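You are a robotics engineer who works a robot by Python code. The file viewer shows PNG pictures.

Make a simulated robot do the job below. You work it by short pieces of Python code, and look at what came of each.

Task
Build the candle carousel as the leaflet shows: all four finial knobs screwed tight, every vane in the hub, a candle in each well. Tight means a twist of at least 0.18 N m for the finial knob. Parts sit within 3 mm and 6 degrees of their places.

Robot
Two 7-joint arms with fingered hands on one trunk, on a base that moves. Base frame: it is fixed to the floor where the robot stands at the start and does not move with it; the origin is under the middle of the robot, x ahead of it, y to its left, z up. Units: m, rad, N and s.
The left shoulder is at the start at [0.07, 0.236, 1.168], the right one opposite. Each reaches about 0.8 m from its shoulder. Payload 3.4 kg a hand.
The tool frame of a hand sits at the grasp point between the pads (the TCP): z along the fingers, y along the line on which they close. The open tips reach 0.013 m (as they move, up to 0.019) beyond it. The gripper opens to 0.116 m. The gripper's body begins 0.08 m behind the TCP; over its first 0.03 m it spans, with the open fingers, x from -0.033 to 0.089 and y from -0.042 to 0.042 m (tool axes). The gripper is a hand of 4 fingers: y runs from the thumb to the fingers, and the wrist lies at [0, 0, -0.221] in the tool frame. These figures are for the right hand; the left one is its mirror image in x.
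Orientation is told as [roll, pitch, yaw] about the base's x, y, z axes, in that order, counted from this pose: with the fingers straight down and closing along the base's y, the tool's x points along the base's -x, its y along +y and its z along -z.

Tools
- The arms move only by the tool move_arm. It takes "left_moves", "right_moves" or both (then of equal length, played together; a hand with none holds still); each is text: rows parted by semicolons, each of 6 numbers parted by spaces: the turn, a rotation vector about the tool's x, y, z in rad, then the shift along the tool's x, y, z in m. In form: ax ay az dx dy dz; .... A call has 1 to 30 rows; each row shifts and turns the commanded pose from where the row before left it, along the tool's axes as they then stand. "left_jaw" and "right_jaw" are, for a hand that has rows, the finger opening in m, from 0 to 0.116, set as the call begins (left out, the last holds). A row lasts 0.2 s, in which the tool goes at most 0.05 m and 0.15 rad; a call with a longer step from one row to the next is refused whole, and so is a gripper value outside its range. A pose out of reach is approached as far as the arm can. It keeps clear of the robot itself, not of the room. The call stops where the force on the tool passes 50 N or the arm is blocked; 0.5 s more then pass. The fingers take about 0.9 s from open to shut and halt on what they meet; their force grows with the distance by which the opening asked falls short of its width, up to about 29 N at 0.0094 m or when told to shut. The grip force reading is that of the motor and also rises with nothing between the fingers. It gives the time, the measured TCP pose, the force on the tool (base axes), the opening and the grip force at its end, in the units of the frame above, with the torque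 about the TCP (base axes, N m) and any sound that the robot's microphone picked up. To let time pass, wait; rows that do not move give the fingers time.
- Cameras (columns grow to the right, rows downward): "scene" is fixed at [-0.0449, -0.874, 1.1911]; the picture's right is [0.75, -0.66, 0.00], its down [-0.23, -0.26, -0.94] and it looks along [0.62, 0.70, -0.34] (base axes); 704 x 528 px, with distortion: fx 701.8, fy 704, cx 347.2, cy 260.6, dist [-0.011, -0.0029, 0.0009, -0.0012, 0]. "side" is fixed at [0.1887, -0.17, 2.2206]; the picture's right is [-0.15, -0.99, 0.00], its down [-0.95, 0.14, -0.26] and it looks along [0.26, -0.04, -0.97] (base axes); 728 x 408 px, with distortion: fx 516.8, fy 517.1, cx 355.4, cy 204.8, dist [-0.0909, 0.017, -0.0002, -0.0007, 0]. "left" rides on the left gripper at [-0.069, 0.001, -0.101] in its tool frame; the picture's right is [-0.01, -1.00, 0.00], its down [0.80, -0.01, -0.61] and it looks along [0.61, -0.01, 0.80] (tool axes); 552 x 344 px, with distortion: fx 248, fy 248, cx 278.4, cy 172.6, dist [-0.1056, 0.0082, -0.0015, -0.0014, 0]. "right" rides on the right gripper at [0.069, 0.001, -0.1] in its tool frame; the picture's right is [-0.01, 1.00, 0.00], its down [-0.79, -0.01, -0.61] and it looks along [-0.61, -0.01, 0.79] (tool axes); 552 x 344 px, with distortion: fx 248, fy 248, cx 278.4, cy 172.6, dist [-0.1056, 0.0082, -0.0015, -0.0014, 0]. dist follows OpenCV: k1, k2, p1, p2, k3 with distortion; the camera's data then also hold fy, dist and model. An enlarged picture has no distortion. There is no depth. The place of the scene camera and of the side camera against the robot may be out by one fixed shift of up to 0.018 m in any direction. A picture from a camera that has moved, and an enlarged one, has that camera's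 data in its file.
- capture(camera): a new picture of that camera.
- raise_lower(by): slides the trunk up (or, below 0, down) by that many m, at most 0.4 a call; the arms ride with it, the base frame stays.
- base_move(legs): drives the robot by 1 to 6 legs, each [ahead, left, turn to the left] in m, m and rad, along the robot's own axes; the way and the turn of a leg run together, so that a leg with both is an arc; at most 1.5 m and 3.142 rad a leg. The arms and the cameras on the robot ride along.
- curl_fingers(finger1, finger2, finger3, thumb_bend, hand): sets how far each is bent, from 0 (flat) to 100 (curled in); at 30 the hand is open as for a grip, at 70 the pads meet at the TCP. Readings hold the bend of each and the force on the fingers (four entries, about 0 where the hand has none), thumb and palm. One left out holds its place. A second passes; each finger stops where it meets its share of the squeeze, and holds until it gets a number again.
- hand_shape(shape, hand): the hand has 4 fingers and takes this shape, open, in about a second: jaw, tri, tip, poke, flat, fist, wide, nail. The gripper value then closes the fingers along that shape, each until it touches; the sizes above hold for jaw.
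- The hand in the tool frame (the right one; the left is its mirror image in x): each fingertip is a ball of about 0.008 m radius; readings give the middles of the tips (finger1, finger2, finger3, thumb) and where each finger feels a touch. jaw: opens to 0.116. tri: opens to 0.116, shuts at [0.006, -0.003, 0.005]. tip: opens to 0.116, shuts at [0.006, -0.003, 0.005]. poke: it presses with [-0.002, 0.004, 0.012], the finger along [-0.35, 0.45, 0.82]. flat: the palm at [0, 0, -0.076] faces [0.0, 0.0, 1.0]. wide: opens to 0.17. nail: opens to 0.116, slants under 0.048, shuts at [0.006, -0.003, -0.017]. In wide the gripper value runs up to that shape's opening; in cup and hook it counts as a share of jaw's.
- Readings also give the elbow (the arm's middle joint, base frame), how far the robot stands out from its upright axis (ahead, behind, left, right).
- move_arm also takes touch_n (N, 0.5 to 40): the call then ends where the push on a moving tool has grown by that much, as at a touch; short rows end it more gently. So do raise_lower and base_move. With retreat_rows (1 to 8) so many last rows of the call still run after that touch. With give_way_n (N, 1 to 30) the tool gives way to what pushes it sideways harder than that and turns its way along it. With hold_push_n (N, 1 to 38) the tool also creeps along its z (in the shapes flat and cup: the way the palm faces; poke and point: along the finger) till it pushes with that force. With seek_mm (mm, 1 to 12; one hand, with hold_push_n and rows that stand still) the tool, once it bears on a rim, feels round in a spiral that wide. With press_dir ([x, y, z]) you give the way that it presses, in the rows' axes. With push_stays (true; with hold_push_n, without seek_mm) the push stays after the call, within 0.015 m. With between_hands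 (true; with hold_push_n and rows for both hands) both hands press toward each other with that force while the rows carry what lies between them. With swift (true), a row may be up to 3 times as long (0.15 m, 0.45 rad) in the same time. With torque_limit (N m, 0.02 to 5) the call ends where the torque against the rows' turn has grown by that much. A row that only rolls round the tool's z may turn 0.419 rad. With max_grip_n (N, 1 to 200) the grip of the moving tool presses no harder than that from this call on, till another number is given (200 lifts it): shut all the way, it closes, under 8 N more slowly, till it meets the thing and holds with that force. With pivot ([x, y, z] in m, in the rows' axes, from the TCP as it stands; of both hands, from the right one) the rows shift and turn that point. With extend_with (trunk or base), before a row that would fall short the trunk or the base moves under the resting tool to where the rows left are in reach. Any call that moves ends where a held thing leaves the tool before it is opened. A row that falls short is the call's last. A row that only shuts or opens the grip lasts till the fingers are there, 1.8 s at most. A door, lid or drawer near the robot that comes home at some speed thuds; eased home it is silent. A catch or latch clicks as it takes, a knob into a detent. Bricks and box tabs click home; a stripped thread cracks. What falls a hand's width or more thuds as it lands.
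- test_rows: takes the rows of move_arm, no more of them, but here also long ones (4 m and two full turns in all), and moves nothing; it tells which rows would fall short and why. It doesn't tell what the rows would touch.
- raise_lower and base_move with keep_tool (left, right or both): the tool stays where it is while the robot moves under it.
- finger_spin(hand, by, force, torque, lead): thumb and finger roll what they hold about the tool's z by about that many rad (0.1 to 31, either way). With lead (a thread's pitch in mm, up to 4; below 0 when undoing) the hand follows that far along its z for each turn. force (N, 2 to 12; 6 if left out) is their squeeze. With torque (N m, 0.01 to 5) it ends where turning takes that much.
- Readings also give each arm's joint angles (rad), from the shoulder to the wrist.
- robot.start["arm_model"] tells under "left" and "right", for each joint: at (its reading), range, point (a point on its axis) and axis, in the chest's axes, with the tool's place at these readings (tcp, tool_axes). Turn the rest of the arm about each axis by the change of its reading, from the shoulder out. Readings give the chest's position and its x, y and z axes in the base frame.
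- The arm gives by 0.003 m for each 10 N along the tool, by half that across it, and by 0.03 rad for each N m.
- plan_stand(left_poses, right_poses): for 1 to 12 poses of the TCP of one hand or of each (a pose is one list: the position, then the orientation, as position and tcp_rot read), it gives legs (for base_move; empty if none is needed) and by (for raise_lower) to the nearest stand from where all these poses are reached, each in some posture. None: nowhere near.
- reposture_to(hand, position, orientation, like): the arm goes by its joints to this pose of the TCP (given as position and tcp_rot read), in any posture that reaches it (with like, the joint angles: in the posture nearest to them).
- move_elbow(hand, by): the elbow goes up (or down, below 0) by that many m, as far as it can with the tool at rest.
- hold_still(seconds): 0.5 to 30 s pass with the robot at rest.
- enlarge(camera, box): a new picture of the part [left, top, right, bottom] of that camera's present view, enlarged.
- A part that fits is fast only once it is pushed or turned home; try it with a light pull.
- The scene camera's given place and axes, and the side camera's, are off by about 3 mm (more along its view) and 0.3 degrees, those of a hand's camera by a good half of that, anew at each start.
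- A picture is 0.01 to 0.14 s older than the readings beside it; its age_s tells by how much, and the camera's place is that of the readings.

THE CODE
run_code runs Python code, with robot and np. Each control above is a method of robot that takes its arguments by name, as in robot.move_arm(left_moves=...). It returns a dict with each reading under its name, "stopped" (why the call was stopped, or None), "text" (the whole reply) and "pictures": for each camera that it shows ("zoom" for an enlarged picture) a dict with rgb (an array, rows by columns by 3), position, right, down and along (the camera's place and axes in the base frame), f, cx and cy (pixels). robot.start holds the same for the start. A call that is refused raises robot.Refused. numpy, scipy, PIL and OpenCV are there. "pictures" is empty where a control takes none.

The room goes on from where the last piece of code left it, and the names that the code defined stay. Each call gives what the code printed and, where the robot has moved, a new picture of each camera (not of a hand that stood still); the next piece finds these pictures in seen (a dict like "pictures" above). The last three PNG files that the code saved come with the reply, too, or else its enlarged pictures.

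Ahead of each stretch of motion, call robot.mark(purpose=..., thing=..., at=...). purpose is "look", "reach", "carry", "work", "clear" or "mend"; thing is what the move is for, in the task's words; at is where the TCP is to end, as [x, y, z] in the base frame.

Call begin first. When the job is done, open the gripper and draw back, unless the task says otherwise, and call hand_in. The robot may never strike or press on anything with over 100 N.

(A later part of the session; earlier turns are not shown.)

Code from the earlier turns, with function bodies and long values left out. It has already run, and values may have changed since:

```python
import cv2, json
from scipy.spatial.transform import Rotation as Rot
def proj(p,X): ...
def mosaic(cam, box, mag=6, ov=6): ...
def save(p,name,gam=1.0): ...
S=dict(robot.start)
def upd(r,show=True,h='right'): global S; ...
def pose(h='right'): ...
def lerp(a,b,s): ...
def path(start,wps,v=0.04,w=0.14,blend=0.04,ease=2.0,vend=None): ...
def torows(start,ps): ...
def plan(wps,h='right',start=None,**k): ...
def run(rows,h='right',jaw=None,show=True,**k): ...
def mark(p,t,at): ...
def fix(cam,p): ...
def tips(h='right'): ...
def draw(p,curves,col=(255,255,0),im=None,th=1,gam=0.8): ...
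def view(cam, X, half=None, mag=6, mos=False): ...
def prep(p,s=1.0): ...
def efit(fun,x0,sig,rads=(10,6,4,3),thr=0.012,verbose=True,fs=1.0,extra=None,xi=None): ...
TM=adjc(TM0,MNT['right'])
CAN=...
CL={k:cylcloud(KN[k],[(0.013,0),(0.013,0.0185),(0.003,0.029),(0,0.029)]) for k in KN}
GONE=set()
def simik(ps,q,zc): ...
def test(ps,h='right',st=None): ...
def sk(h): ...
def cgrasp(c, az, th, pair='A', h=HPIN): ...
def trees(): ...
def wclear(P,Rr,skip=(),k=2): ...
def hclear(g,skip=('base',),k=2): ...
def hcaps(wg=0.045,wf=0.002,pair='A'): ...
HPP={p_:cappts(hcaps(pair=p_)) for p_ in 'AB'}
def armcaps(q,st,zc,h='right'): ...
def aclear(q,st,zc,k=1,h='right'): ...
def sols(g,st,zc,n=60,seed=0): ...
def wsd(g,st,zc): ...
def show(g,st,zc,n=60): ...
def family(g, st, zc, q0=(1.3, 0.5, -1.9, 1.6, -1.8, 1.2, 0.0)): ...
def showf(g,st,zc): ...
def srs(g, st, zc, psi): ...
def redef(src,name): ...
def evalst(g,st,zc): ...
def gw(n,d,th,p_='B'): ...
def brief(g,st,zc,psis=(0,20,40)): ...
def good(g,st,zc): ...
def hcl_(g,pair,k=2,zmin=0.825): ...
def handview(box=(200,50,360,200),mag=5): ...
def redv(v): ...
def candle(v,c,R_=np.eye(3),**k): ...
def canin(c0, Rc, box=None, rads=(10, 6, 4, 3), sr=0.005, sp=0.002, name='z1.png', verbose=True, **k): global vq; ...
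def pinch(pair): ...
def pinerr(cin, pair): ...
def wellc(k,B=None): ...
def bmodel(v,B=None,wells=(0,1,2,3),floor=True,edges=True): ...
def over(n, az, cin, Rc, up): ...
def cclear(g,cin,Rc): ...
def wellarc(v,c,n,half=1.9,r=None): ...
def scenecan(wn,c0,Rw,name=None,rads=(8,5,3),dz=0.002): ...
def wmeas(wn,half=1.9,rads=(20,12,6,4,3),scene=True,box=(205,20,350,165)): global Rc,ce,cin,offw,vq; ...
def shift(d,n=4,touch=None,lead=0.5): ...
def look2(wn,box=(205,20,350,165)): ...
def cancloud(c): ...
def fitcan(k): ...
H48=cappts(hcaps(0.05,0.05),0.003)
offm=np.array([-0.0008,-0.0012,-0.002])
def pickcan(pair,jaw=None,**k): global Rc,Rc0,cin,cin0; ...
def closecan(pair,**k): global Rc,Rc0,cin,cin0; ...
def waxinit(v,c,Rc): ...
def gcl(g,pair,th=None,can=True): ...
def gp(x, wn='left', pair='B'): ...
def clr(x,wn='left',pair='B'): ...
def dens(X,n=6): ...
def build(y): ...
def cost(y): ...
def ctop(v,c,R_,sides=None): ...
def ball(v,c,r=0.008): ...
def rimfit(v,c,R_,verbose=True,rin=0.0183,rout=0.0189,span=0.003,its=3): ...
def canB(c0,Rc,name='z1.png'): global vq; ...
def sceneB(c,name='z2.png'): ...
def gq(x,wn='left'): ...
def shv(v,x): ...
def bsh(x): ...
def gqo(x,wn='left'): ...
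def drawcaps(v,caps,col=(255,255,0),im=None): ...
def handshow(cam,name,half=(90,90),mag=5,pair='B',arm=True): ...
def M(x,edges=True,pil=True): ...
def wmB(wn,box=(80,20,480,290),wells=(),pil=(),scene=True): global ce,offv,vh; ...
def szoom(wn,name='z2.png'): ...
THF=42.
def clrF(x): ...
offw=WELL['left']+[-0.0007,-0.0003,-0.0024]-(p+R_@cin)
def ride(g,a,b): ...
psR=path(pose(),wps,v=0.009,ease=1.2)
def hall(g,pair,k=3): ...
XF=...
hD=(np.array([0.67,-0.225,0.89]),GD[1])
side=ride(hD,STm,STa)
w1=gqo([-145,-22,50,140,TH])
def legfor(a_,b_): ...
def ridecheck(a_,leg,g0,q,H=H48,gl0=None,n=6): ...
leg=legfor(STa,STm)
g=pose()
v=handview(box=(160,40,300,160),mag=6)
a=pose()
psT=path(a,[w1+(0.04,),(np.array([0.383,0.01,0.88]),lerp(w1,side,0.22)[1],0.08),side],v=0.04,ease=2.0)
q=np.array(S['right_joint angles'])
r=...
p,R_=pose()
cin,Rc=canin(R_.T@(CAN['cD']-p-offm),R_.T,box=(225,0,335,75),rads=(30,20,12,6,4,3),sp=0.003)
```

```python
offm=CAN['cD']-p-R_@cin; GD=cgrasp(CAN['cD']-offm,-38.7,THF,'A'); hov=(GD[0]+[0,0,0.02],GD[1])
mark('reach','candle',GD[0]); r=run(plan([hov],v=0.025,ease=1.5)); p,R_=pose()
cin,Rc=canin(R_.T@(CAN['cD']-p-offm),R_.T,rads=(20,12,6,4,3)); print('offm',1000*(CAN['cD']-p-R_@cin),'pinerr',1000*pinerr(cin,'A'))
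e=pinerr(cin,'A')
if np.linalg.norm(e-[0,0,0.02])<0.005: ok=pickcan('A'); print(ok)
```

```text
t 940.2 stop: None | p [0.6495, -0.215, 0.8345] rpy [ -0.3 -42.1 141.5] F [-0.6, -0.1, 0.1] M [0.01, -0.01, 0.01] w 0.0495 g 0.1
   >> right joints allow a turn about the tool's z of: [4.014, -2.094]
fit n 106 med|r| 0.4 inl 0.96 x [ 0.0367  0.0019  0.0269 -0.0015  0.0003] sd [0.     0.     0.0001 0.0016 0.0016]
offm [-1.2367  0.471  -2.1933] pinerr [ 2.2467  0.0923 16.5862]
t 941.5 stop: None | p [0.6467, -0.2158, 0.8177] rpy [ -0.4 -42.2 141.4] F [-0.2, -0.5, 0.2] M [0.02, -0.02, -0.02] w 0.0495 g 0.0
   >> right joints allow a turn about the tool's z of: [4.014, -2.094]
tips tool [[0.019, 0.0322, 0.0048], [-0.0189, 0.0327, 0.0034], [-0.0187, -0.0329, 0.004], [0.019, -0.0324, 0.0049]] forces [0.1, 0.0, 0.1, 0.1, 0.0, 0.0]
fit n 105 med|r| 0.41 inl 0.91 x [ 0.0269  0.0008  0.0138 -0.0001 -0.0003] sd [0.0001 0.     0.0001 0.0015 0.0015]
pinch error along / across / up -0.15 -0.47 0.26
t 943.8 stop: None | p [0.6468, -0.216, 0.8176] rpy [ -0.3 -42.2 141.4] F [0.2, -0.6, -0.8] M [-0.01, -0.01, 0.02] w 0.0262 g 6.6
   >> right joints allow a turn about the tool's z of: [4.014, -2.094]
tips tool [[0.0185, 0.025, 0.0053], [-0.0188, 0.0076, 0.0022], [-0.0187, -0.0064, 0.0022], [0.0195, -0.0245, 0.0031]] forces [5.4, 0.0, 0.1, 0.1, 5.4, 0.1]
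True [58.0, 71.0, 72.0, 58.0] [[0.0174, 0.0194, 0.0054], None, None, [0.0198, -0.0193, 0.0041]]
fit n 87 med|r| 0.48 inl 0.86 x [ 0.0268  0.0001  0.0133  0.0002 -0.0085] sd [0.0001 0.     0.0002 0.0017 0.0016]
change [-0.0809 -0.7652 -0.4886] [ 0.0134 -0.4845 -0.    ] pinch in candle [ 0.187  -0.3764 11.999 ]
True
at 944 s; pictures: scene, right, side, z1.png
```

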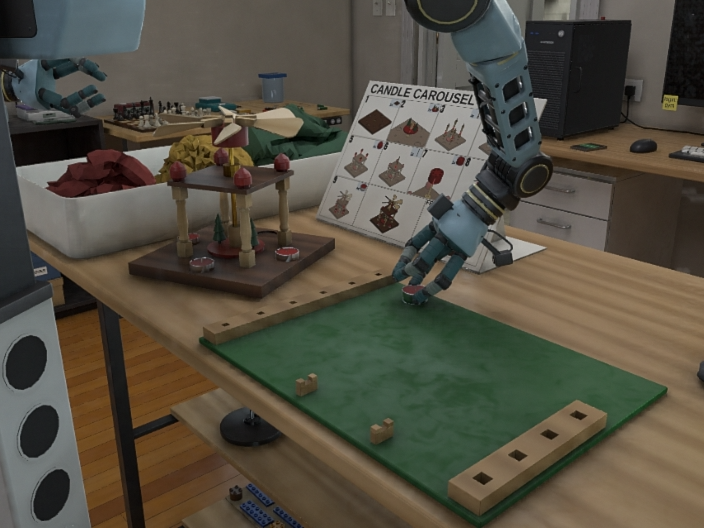

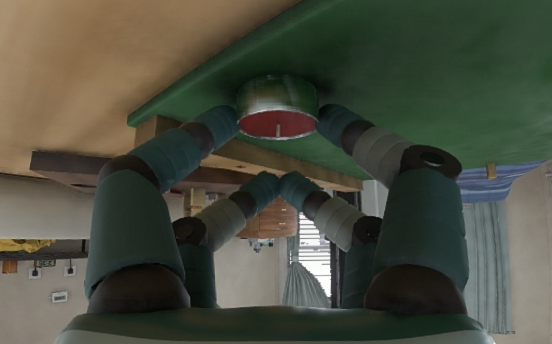

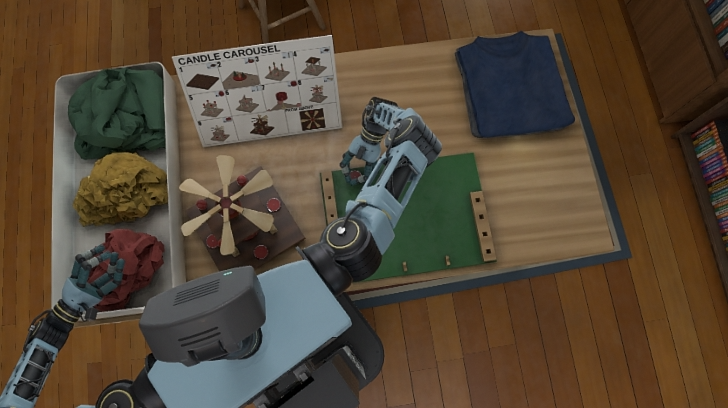

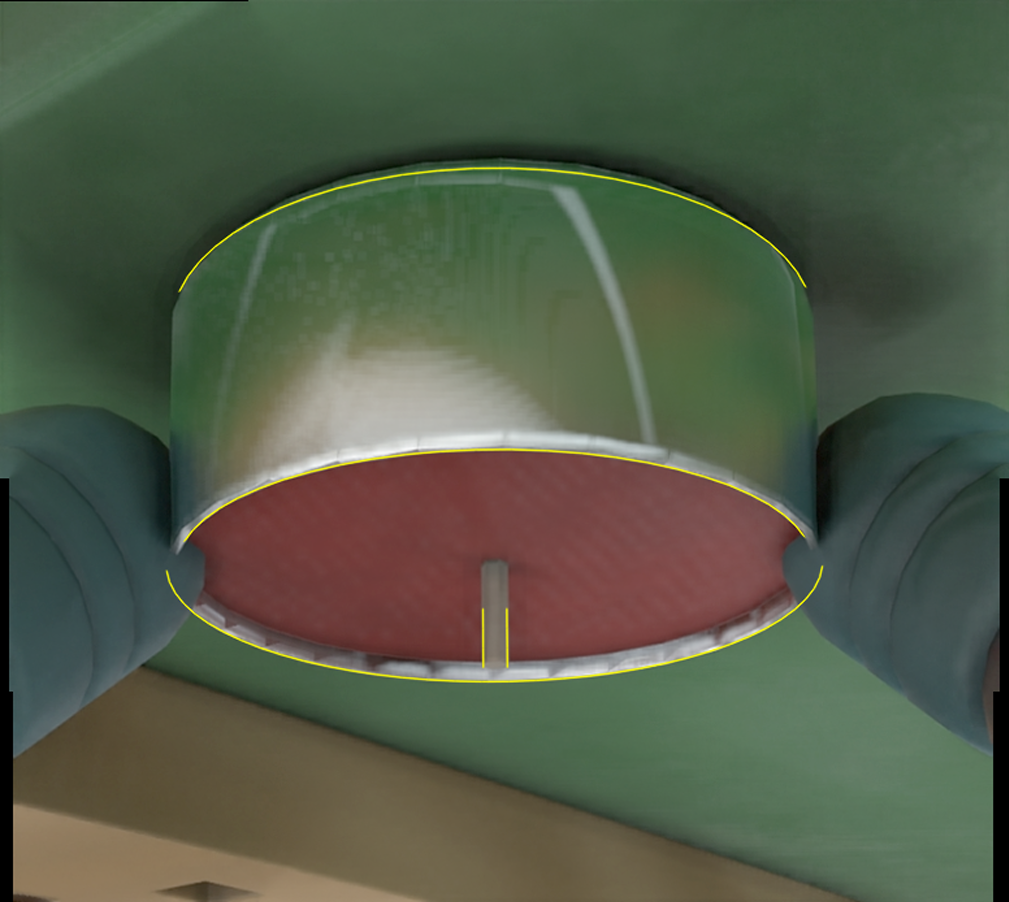

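```python
GONE.add('cD'); trees(); q0=np.array(S['right_joint angles']); zc=S['chest position'][2]; p,R_=pose(); print(q0,S['chest position'])
ST=[S['chest position'][0],S['chest position'][1],float(np.arctan2(S['chest axes'][0][1],S['chest axes'][0][0]))]; STm=list(ST); qL=np.array(S['left_joint angles'])
up=(p+[0.004,0,0.055],R_); ps=path(pose(),[up],v=0.02,ease=1.0); Q2=simik(ps,q0,zc)
ridecheck([0.2016,-0.0045,0.495],[0,0,0.44],up,Q2[-1,:7],HPP['A'])
b=ride(up,[0.2016,-0.0045,0.495],[0.2016,-0.0045,0.935]); ST=[0.19,-0.005,0.935]
ps3=path(b,[gq(XF[4],'far')])+[gq(x_,'far') for x_ in dens(XF[4::-1],3)]; Q3=simik(ps3,Q2[-1,:7],zc)
for g,q in list(zip(ps3,Q3))[::2]: print(np.round(g[0],3),hcl_(g,'A'),cclear(g,cin,Rc),aclear(q[:7],ST,zc),np.round(q,2),round(wsd(g,ST,zc),3))
ST=STm
```

```text
[ 1.065  1.154 -2.08   1.063 -0.557  1.204 -1.037] [0.1872, 0.0017, 1.2914]
[ 0.202 -0.004  0.495] [ 0.651 -0.216  0.873] [('rack', 58), ('table', 66)] [('leaf', 140)] left [('tub', 79)]
[ 0.202 -0.004  0.583] [ 0.668 -0.176  0.873] [('rack', 45), ('table', 66)] [('leaf', 102)] left [('tub', 109)]
[ 0.202 -0.004  0.671] [ 0.681 -0.134  0.873] [('rack', 45), ('leaf', 60)] [('leaf', 72)] left [('tub', 146)]
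[ 0.202 -0.004  0.759] [ 0.69  -0.091  0.873] [('rack', 44), ('leaf', 48)] [('leaf', 56)] left [('tub', 186)]
[ 0.202 -0.004  0.847] [ 0.696 -0.048  0.873] [('leaf', 40), ('rack', 63)] [('leaf', 46)] left [('tub', 228)]
[ 0.202 -0.004  0.935] [ 0.698 -0.005  0.873] [('leaf', 36), ('base', 49)] [('leaf', 40)] left [('tub', 270)]
[0.699 0.006 0.872] [('leaf', 35), ('deck', 50)] [('base', 45)] [('leaf', 53)] [ 1.25  1.31 -2.08  1.27 -0.69  1.25 -0.86  0.  ] 0.498
[0.706 0.056 0.87 ] [('pillars', 29), ('leaf', 33)] [('base', 41)] [('leaf', 50)] [ 1.24  1.22 -2.06  1.22 -0.6   1.19 -0.75  0.  ] 0.506
[0.71  0.086 0.869] [('pillars', 30), ('leaf', 32)] [('base', 40)] [('leaf', 50)] [ 1.24  1.17 -2.04  1.18 -0.56  1.15 -0.69  0.  ] 0.511
[0.705 0.104 0.863] [('pillars', 29), ('deck', 30)] [('base', 35)] [('leaf', 48)] [ 1.23  1.09 -2.04  1.13 -0.56  1.18 -0.7   0.  ] 0.518
[0.695 0.139 0.853] [('leaf', 30), ('pillars', 33)] [('base', 24)] [('leaf', 46)] [ 1.21  0.92 -2.03  0.98 -0.57  1.24 -0.74  0.  ] 0.536
[0.675 0.147 0.845] [('pillars', 22), ('deck', 36)] [('base', 17)] [('leaf', 56)] [ 1.21  0.87 -2.04  0.99 -0.6   1.24 -0.76  0.  ] 0.535
[0.658 0.15  0.84 ] [('pillars', 15), ('trees', 30)] [('base', 11)] [('m0', 61)] [ 1.21  0.85 -2.05  1.03 -0.62  1.21 -0.76  0.  ] 0.53
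[0.643 0.149 0.836] [('pillars', 12), ('trees', 17)] [('base', 7)] [('m0', 50)] [ 1.21  0.87 -2.06  1.1  -0.63  1.16 -0.73  0.  ] 0.521
[0.643 0.149 0.829] [('pillars', 12), ('trees', 17)] [('base', 1)] [('m0', 48)] [ 1.19  0.85 -2.06  1.07 -0.62  1.16 -0.75  0.  ] 0.525
at 944 s; pictures: none, as the robot has not moved
```

```python
mark('carry','candle',b[0]); r=run(torows(pose(),ps)); tips()
if not r['stopped'] and min(S['right_finger forces'][0],S['right_finger forces'][4])>3:
    r=upd(robot.base_move(legs=[[0.0,0.0,0.44]])); tips(); print(S['robot x, y, heading'],S['chest position'],S['chest axes'],S['right_joint angles'],S['right_elbow'])
    ST=[S['chest position'][0],S['chest position'][1],float(np.arctan2(S['chest axes'][0][1],S['chest axes'][0][0]))]; zc=S['chest position'][2]
    c0,R0_=cin.copy(),Rc.copy(); cin,Rc=canin(cin,Rc,sr=0.03,sides=False); print(1000*(cin-c0),np.degrees(Rot.from_matrix(R0_.T@Rc).as_rotvec()))
```

```text
t 945.2 stop: None | p [0.6508, -0.2161, 0.8715] rpy [ -0.4 -41.9 141.5] F [-0.3, 0.1, -0.4] M [0.04, 0.02, 0.03] w 0.0254 g 5.5
   >> right joints allow a turn about the tool's z of: [3.84, -2.094]
tips tool [[0.0185, 0.025, 0.0053], [-0.0188, 0.0076, 0.0022], [-0.0187, -0.0064, 0.0022], [0.0189, -0.025, 0.0033]] forces [5.4, 0.0, 0.1, 0.0, 5.5, 0.1]
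t 947.0 stop: None | p [0.6988, -0.0034, 0.8717] rpy [ -0.3 -42.  166.7] F [-0.4, -0.3, -0.1] M [0.01, 0.01, 0.01] w 0.0254 g 6.0
tips tool [[0.0185, 0.025, 0.0053], [-0.0188, 0.0076, 0.0022], [-0.0187, -0.0064, 0.0022], [0.0189, -0.025, 0.0033]] forces [5.5, 0.0, 0.0, 0.1, 5.6, 0.1]
[0.1957, -0.0048, 0.933] [0.1867, -0.004, 1.291] [[0.5944, 0.8041, 0.0057], [-0.8041, 0.5945, -0.0068], [-0.0088, -0.0005, 1.0]] [1.222, 1.318, -2.061, 1.265, -0.7, 1.26, -0.894] [0.6857, -0.1744, 1.2449]
fit n 75 med|r| 0.44 inl 0.92 x [ 0.0268 -0.0001  0.0135 -0.0021  0.0026] sd [0.0001 0.     0.0002 0.0017 0.0017]
[-0.0708 -0.1263  0.2479] [-0.1202  0.1514  0.    ]
at 947 s; pictures: scene, right, left, side, z1.png
```

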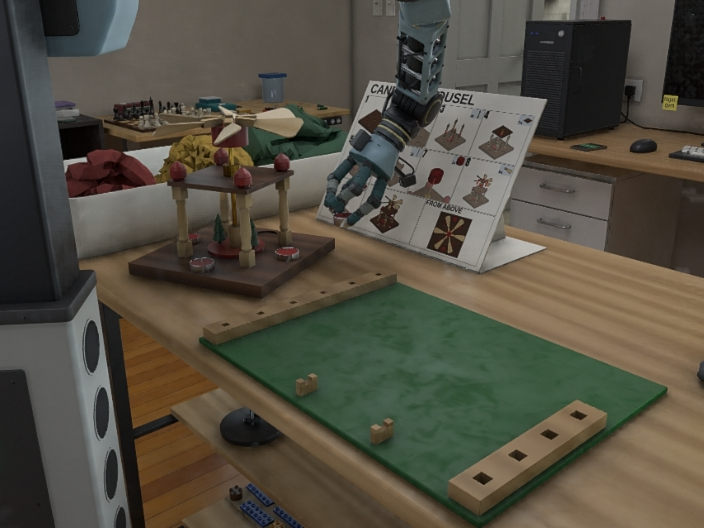

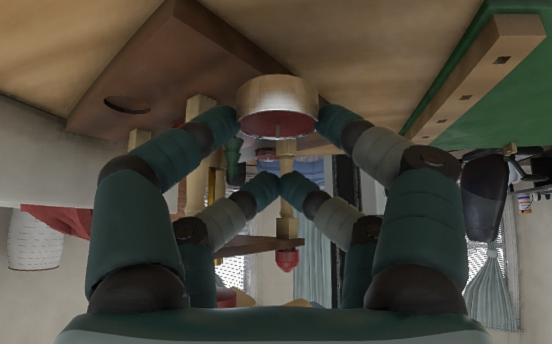

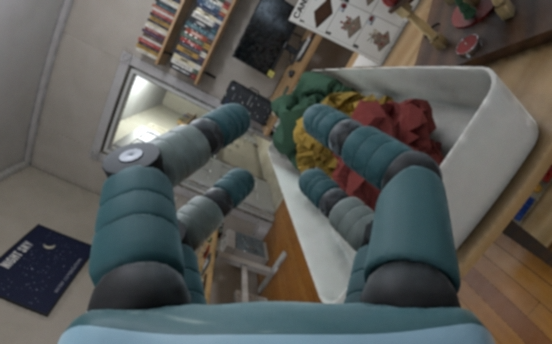

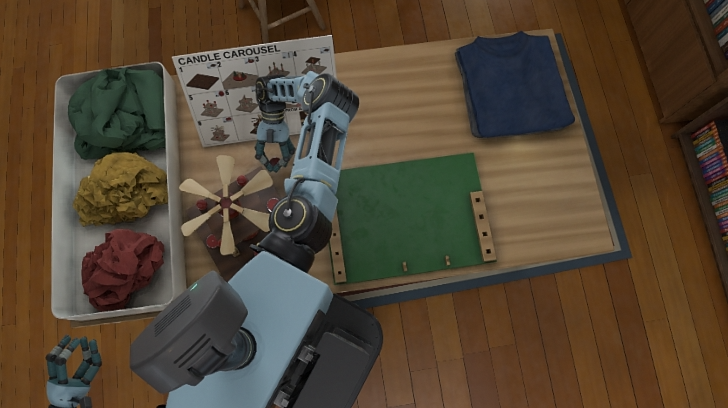

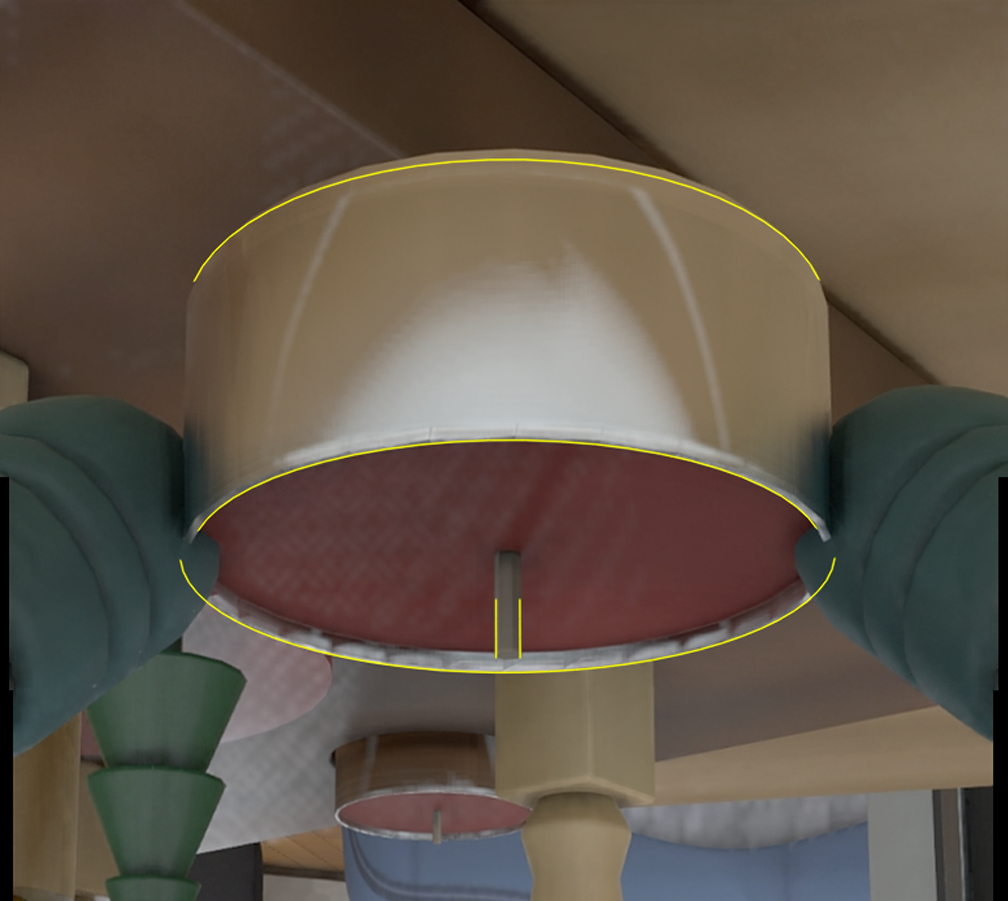

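```python
p,R_=pose(); q0=np.array(S['right_joint angles'])
vh=fix('right',mosaic('right',[40,0,330,170],mag=4)); prep(vh)
x=efit(lambda x:[(vh,bmodel(vh,bsh(x),wells=(0,),floor=False))],[-1e-3,1e-3,-2e-3],[0.003,0.003,0.002],rads=(14,8,4,3))
dcam=vh['position']-(p+R_@TM['position']); offw=x+dcam; print(1000*x,1000*dcam,'offw',1000*offw)
save(draw(vh,bmodel(vh,bsh(x),floor=False),gam=0.6),'z1.png')
v=view('scene',np.array([0.85,0.0,0.92]),half=(130,110),mag=4); prep(v); im=draw(v,[],gam=0.7)
for u in proj(v,CL['leaf'][::3]): cv2.circle(im,(int(u[0]),int(u[1])),1,(255,0,0),-1)
save(drawcaps(v,[(p+offw+R_@a_,p+offw+R_@b_,r_) for a_,b_,r_ in hcaps(0.034,0.002,'A')[12:]]+armcaps(q0,ST,zc)[2:],im=im),'z2.png')
wps=[gqo(x_,'far')+(b_,) for x_,b_ in (([64,-66,38,-17,THF],0.03),([52,-10,24,-12,THF],0.02),([22,2,14,-8,THF],0.012))]+[gqo([0,0,10,-8,THF],'far')]
psF=path(pose(),wps,v=0.016,ease=2.5); Q3=simik(psF,q0,zc)
for g,q in zip(psF,Q3): gg=(g[0]+offw,g[1]); print(np.round(g[0],3),hcl_(gg,'A'),cclear(gg,cin,Rc),aclear(q[:7],ST,zc,k=2),np.round(q,2),round(wsd(g,ST,zc),3))
print(test(psF+[gqo([0,0,-3,-8,THF],'far')]))
```

```text
fit n 114 med|r| 0.34 inl 0.89 x [-0.0019  0.0009  0.0006] sd [0.0001 0.0001 0.0001]
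[-1.8693  0.9283  0.6165] [ 0.2434  0.045  -1.7343] offw [-1.6259  0.9733 -1.1178]
[0.699 0.001 0.871] [('leaf', 36), ('deck', 50)] [('base', 44)] [('leaf', 53), ('m0', 144)] [ 1.23  1.31 -2.06  1.25 -0.71  1.27 -0.88  0.  ] 0.501
[0.7   0.01  0.871] [('leaf', 35), ('deck', 47)] [('base', 42)] [('leaf', 51), ('m0', 140)] [ 1.23  1.29 -2.05  1.24 -0.7   1.27 -0.87  0.  ] 0.503
[0.702 0.024 0.87 ] [('leaf', 33), ('pillars', 39)] [('base', 41)] [('leaf', 50), ('m0', 135)] [ 1.23  1.25 -2.05  1.22 -0.68  1.27 -0.85  0.  ] 0.506
[0.704 0.04  0.87 ] [('pillars', 30), ('leaf', 32)] [('base', 40)] [('leaf', 48), ('m0', 130)] [ 1.23  1.21 -2.04  1.18 -0.66  1.26 -0.83  0.  ] 0.511
[0.706 0.055 0.869] [('pillars', 27), ('leaf', 30)] [('base', 39)] [('leaf', 46), ('m0', 126)] [ 1.23  1.17 -2.03  1.15 -0.65  1.27 -0.81  0.  ] 0.515
[0.707 0.071 0.868] [('pillars', 24), ('leaf', 29)] [('base', 38)] [('leaf', 44), ('m0', 122)] [ 1.23  1.12 -2.02  1.11 -0.63  1.27 -0.8   0.  ] 0.52
[0.706 0.087 0.866] [('pillars', 25), ('leaf', 28)] [('base', 36)] [('leaf', 43), ('m0', 118)] [ 1.22  1.07 -2.02  1.07 -0.62  1.27 -0.79  0.  ] 0.525
[0.704 0.102 0.863] [('leaf', 28), ('pillars', 29)] [('base', 33)] [('leaf', 42), ('m0', 114)] [ 1.21  1.02 -2.01  1.03 -0.61  1.28 -0.78  0.  ] 0.53
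[0.701 0.118 0.859] [('leaf', 28), ('pillars', 31)] [('base', 29)] [('leaf', 42), ('m0', 107)] [ 1.21  0.96 -2.01  0.98 -0.61  1.29 -0.79  0.  ] 0.536
[0.696 0.132 0.855] [('leaf', 30), ('pillars', 32)] [('base', 25)] [('leaf', 44), ('m0', 97)] [ 1.2   0.9  -2.    0.94 -0.61  1.3  -0.79  0.  ] 0.541
[0.685 0.142 0.85 ] [('pillars', 28), ('leaf', 36)] [('base', 20)] [('leaf', 49), ('m0', 85)] [ 1.19  0.87 -2.01  0.93 -0.61  1.29 -0.79  0.  ] 0.541
[0.671 0.148 0.845] [('pillars', 20), ('deck', 35)] [('base', 16)] [('leaf', 58), ('m0', 72)] [ 1.19  0.85 -2.01  0.97 -0.63  1.27 -0.78  0.  ] 0.537
[0.658 0.149 0.842] [('pillars', 14), ('deck', 29)] [('base', 12)] [('m0', 62), ('leaf', 67)] [ 1.2   0.86 -2.02  1.03 -0.64  1.23 -0.76  0.  ] 0.53
[0.649 0.148 0.841] [('pillars', 12), ('trees', 21)] [('base', 11)] [('m0', 55), ('leaf', 74)] [ 1.2   0.88 -2.03  1.08 -0.65  1.2  -0.74  0.  ] 0.524
[0.645 0.148 0.84 ] [('pillars', 12), ('trees', 17)] [('base', 10)] [('m0', 52), ('leaf', 77)] [ 1.2   0.88 -2.03  1.1  -0.66  1.18 -0.73  0.  ] 0.521
every row is in reach
right fingertips at the last pose, as now bent (base frame): [[0.652, 0.123, 0.812], [0.629, 0.144, 0.84], [0.63, 0.157, 0.84], [0.659, 0.172, 0.812]]
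at 947 s; pictures: scene, side, z1.png, z2.png
```

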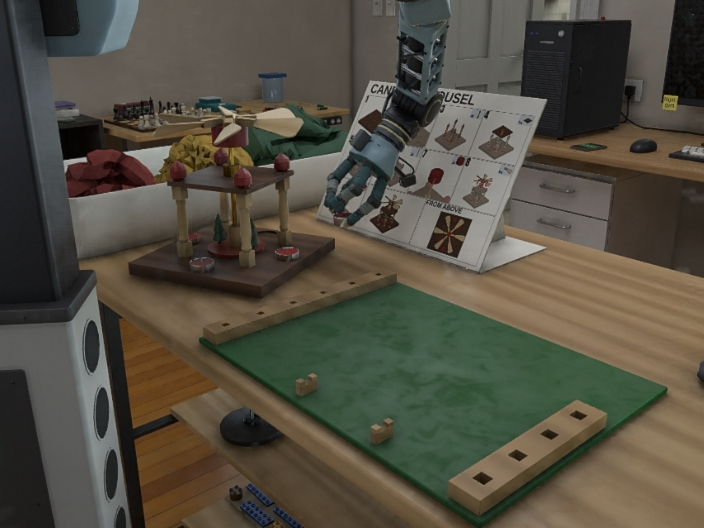

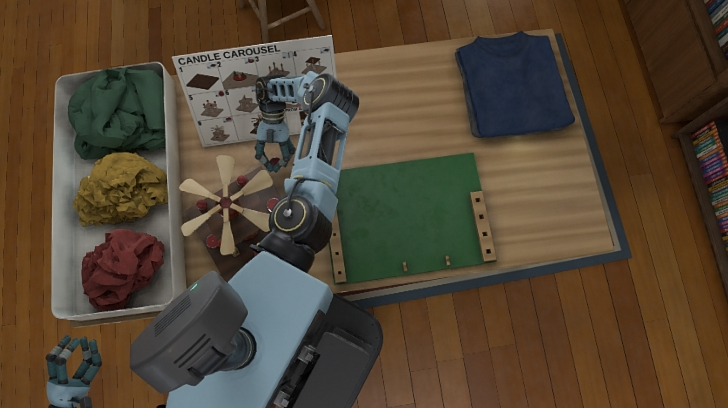

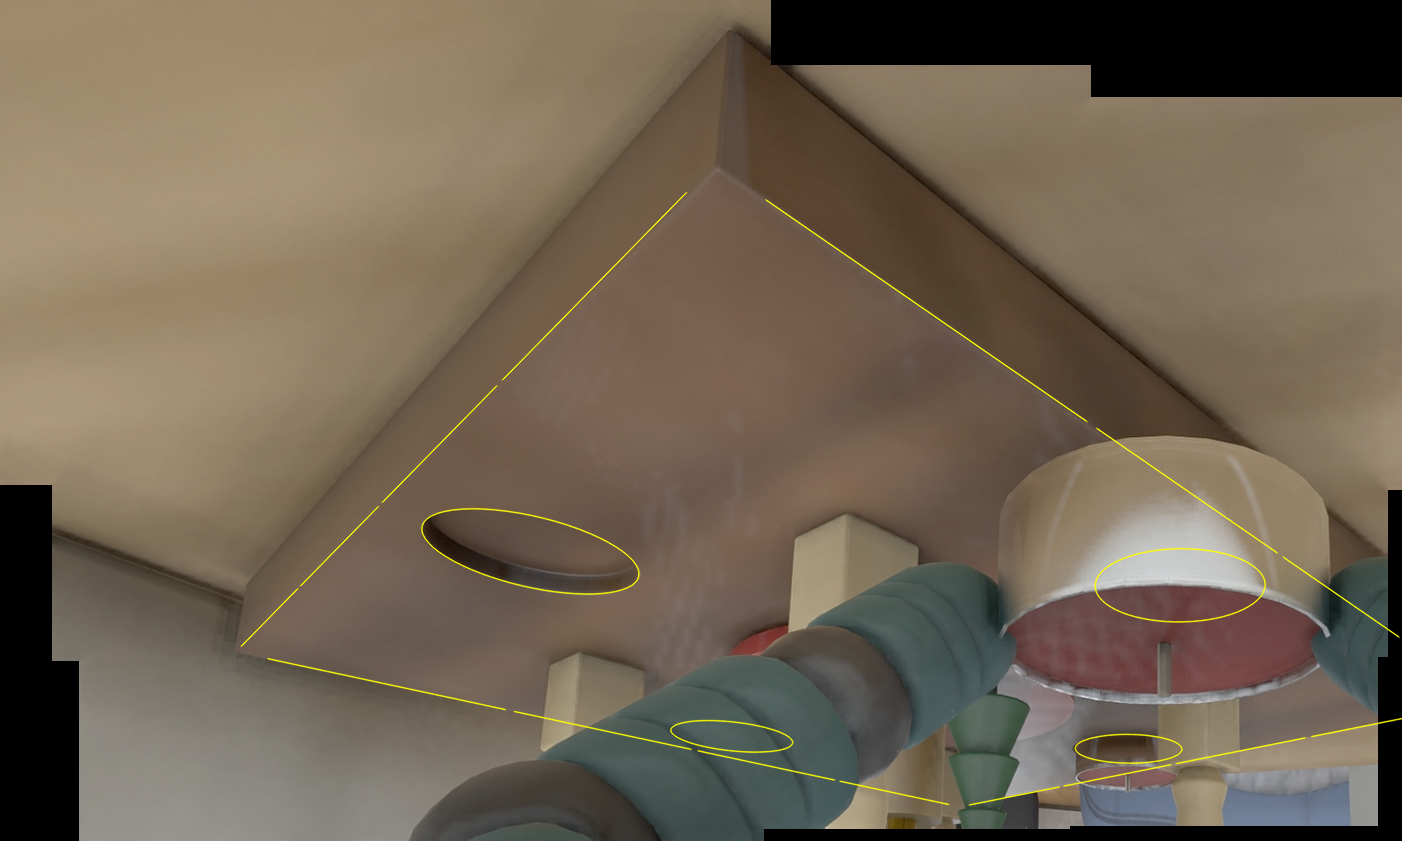

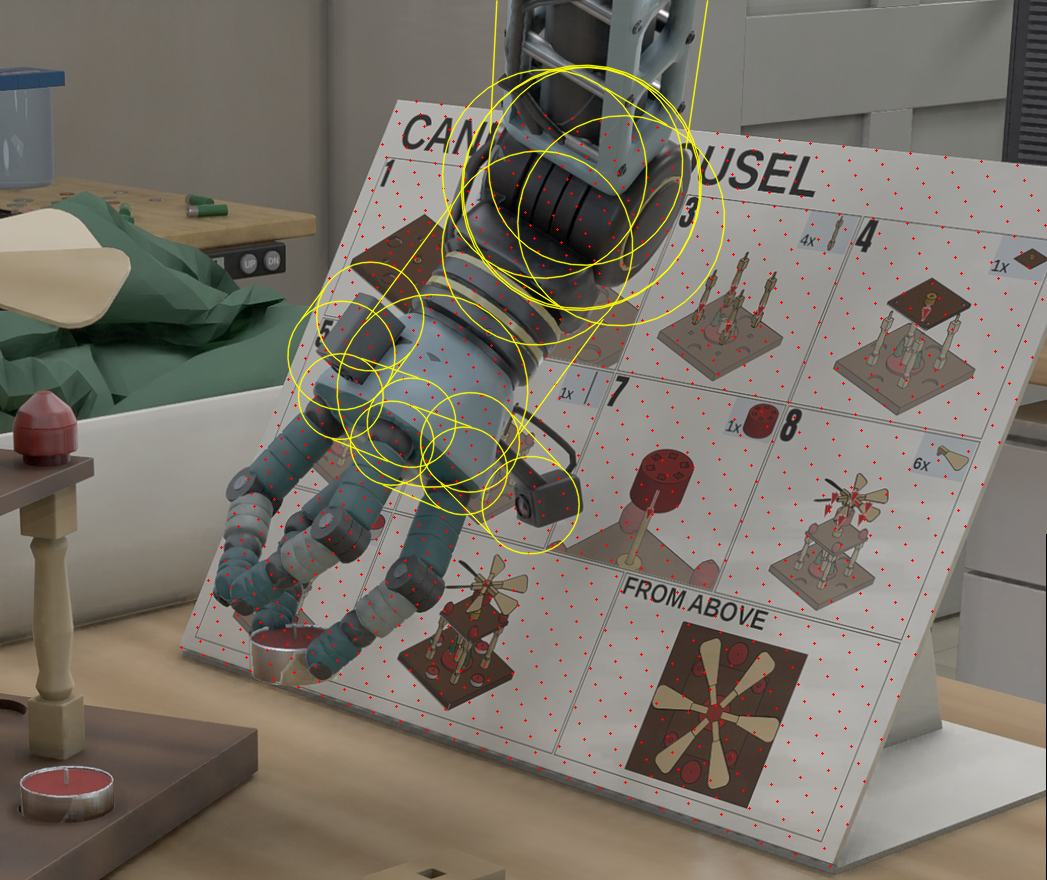

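```python
psF=path(pose(),wps,v=0.016,ease=3.5)
mark('carry','candle',gqo([0,0,-2,-8,THF],'far')[0]); r=run(torows(pose(),psF)); tips(); print(1000*(pose()[0]-psF[-1][0]),S['right_joint angles'])
ce=wmeas('far',rads=(30,20,12,6,4,3))
```

```text
t 950.8 stop: None | p [0.6452, 0.1491, 0.8404] rpy [ -0.3 -42.5 172. ] F [0.3, -0.1, -0.4] M [0.02, -0.01, 0.04] w 0.0254 g 6.3
   >> right joints allow a turn about the tool's z of: [3.84, -2.443]
tips tool [[0.0185, 0.025, 0.0053], [-0.0188, 0.0076, 0.0022], [-0.0187, -0.0064, 0.0022], [0.0189, -0.025, 0.0033]] forces [5.5, 0.0, 0.0, 0.0, 5.5, 0.0]
[0.5725 1.2764 0.5667] [1.183, 0.887, -2.014, 1.107, -0.66, 1.176, -0.728]
fit n 49 med|r| 0.54 inl 0.86 x [0.0335 0.0004 0.0207] sd [0.     0.     0.0002]
hand cam: candle - well [0.   0.4  9.84] tilt [-0.19 -0.07] in-hand [ 0.07 -0.   -0.1 ] offw [-2.3  0.2 -1.9]
scene: lateral dir [ 0.82 -0.57] lateral 0.84 height 10.95 corr [1.07 1.11] well shift [-0.01  0.04]
fused [ 1.41  0.18 10.57]
at 951 s; pictures: scene, right, side, z1.png, z2.png
```

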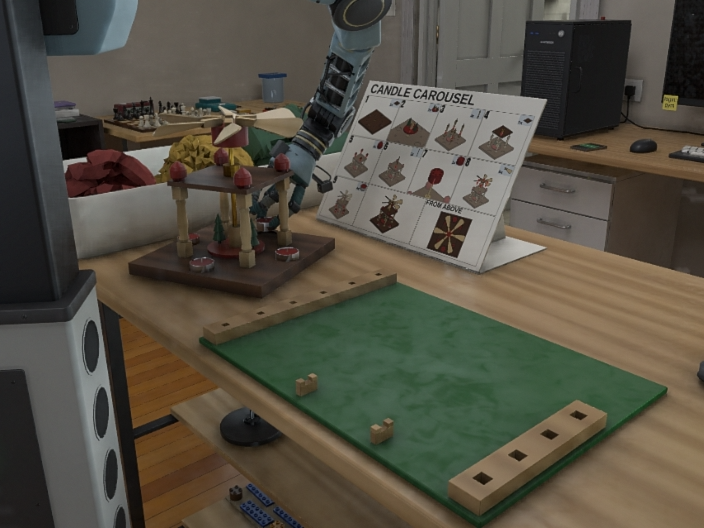

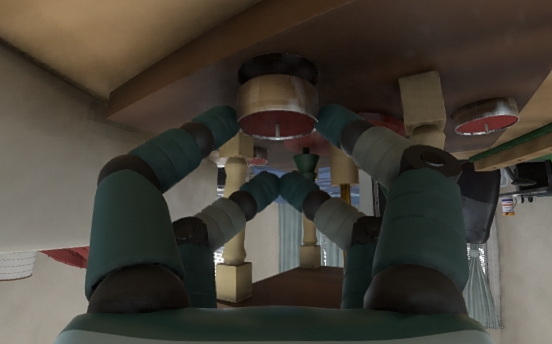

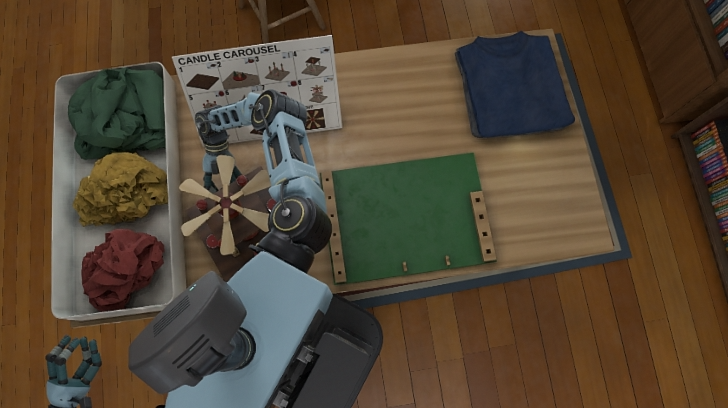

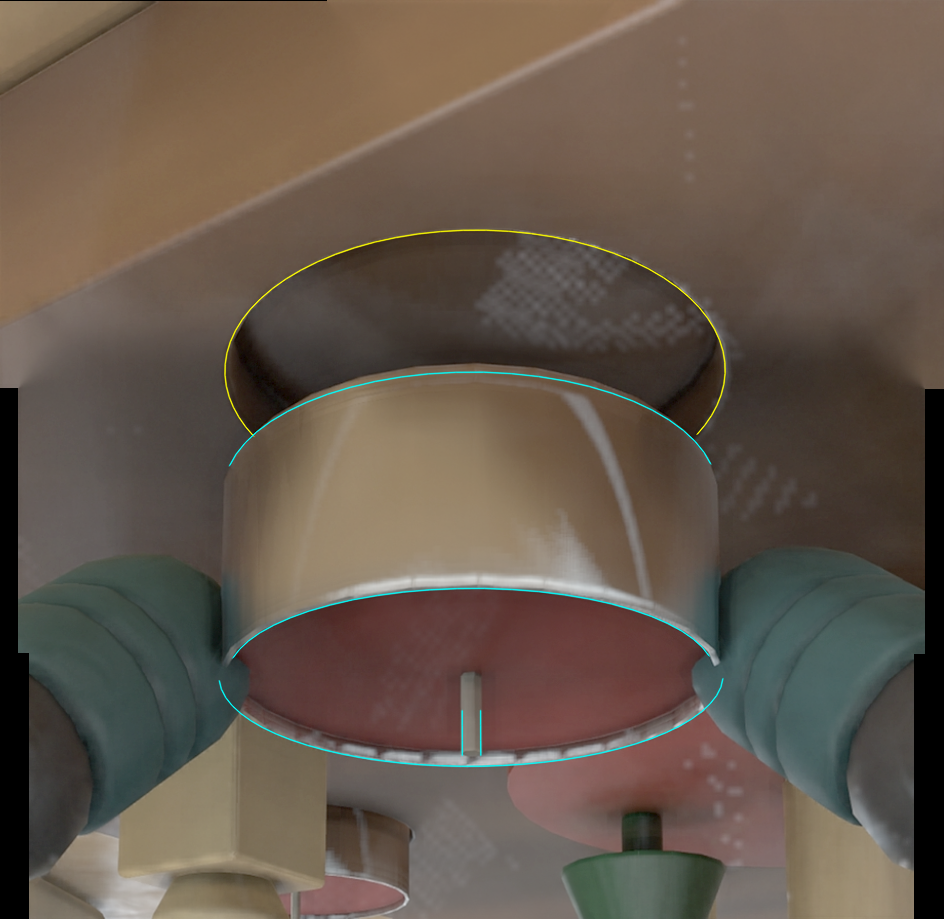

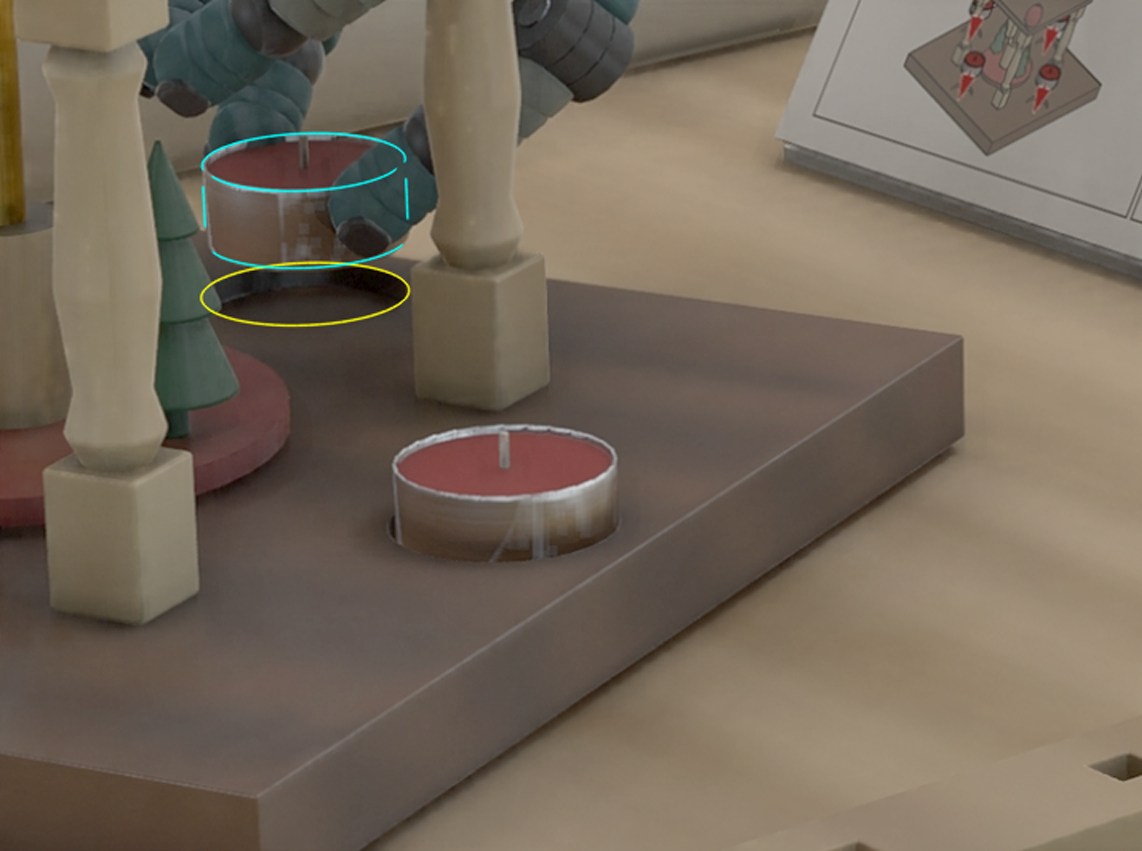

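```python
shift([-1.2,-0.2,-8.3],n=5,touch=2); ce=wmeas('far',half=1.6,rads=(12,6,4,3))
```

```text
t 952.1 stop: None | p [0.6427, 0.1477, 0.8332] rpy [ -0.2 -42.6 171.9] F [-0.1, 0.0, 0.0] M [0.01, -0.01, 0.02] w 0.0254 g 5.9
   >> right joints allow a turn about the tool's z of: [3.84, -2.443]
fit n 48 med|r| 0.38 inl 0.98 x [ 0.0293 -0.0003  0.0142] sd [0.0001 0.     0.0002]
hand cam: candle - well [-1.27 -0.03  2.28] tilt [-0.09 -0.01] in-hand [ 0.04  0.   -0.07] offw [-1.1  1.2 -2.2]
scene: lateral dir [ 0.82 -0.57] lateral -0.22 height 2.27 corr [ 0.81 -0.01] well shift [0.08 0.28]
fused [-0.61 -0.14  2.62]
at 952 s; pictures: scene, right, side, z1.png, z2.png
```

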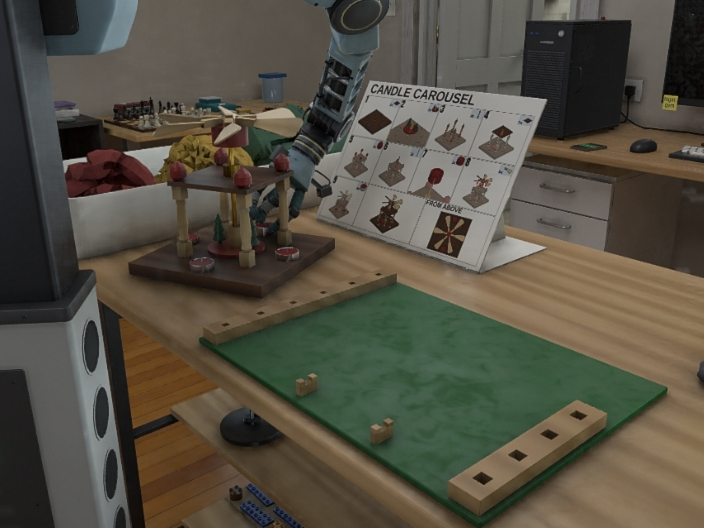

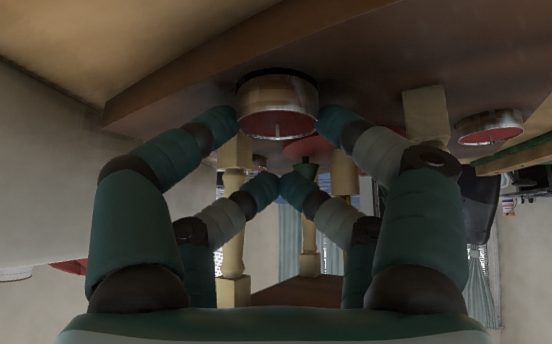

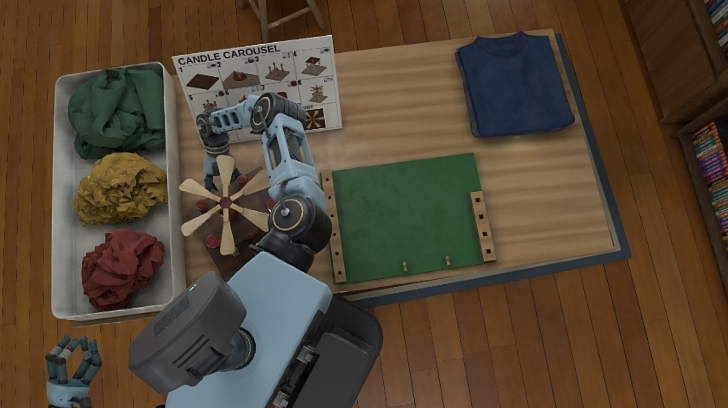

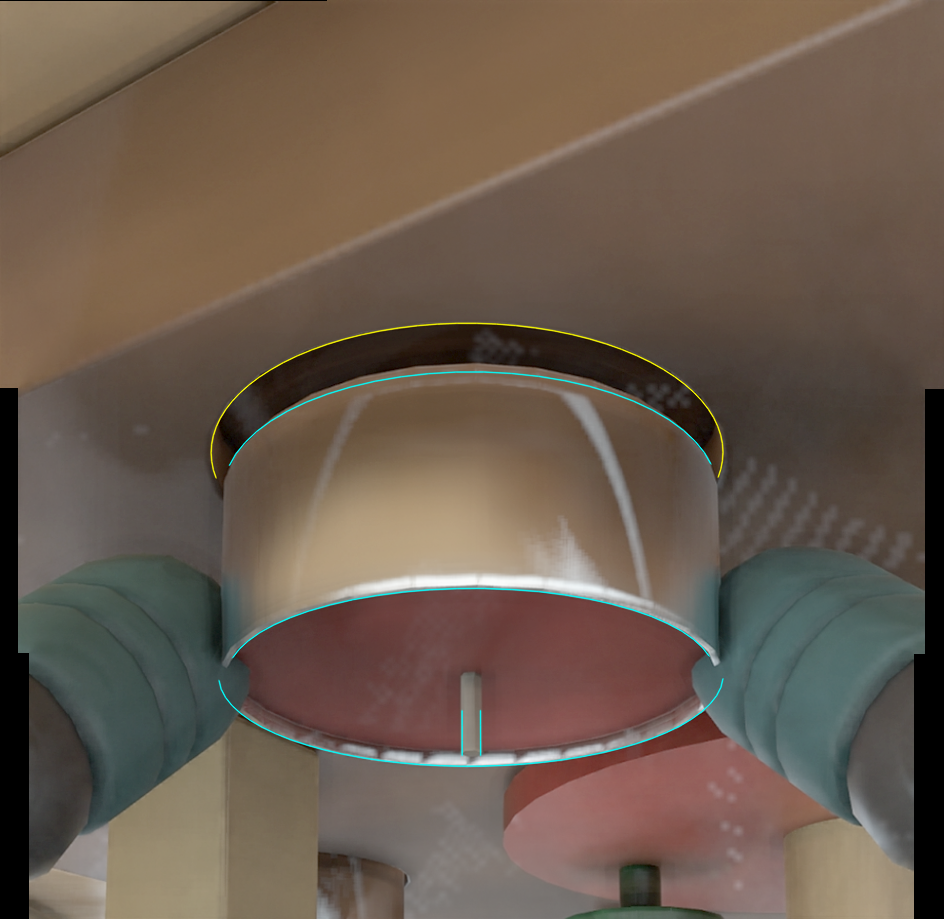

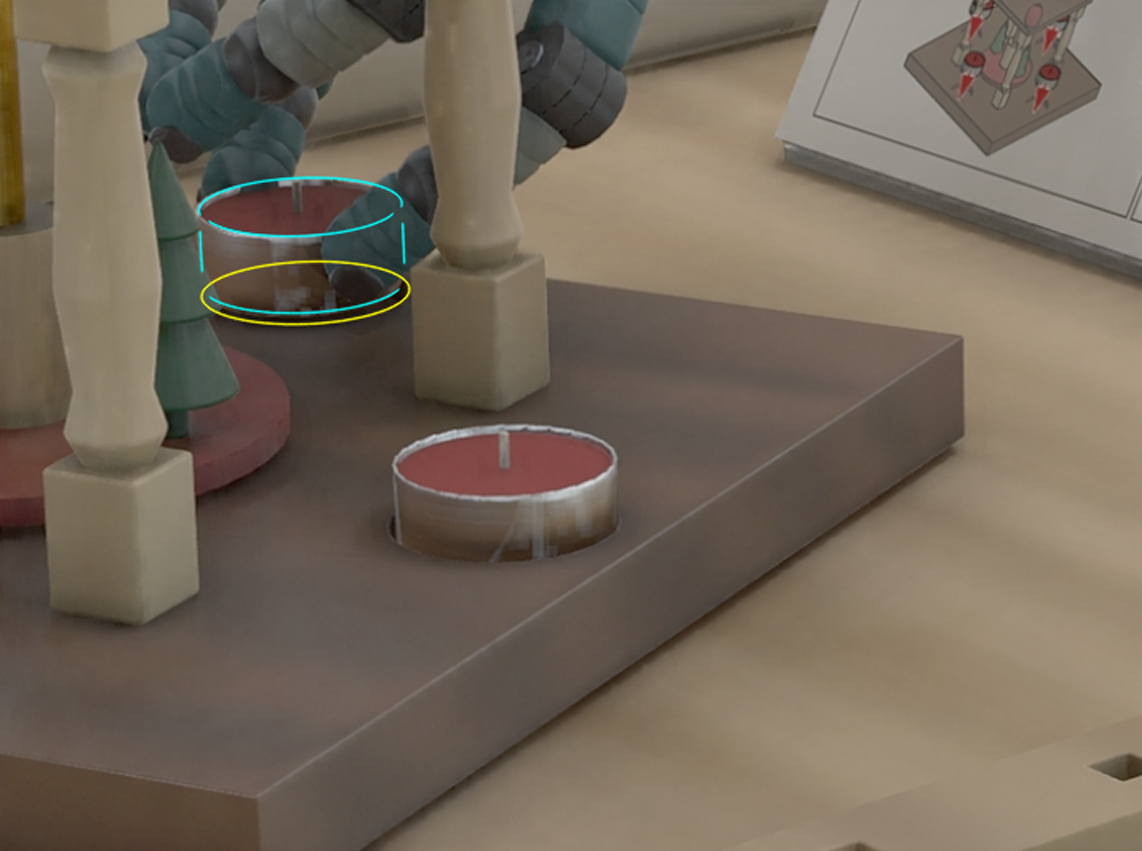

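```python
shift([0.5,0.15,-4.7],n=4,touch=2,lead=0.35); tips(); ce=wmeas('far',half=1.6,rads=(6,4,3)); look2('far')
```

```text
t 954.7 stop: stopped in row 4 (right hand): the force on the tool changed by as much as was asked; the commanded pose now lies on the row's line, as far along as the tool got | p [0.6438, 0.1487, 0.8271] rpy [ -0.1 -42.5 171.9] F [0.7, -0.1, 1.6] M [-0.08, -0.02, -0.02] w 0.0253 g 6.1
   >> right joints allow a turn about the tool's z of: [3.84, -2.269] / stopped in row 4 (right hand): the force on the tool changed by as much as was asked; the commanded pose now lies on the row's line, as far along as the tool got
tips tool [[0.0185, 0.025, 0.0053], [-0.0188, 0.0076, 0.0022], [-0.0187, -0.0064, 0.0022], [0.0189, -0.025, 0.0033]] forces [7.5, 0.1, 0.0, 0.1, 5.4, 0.0]
fit n 42 med|r| 0.73 inl 0.74 x [0.0247 0.0007 0.0097] sd [0.0001 0.     0.0003]
hand cam: candle - well [-0.63  0.8  -4.16] tilt [-0.51  0.26] in-hand [ 0.06  0.1  -0.07] offw [-1.7  1.1 -2.6]
scene: lateral dir [ 0.82 -0.57] lateral 1.07 height -2.94 corr [2.04 1.22] well shift [ 0.17 -0.16]
fused [ 1.64  0.45 -2.99]
at 955 s; pictures: scene, right, side, z1.png, z2.png
```

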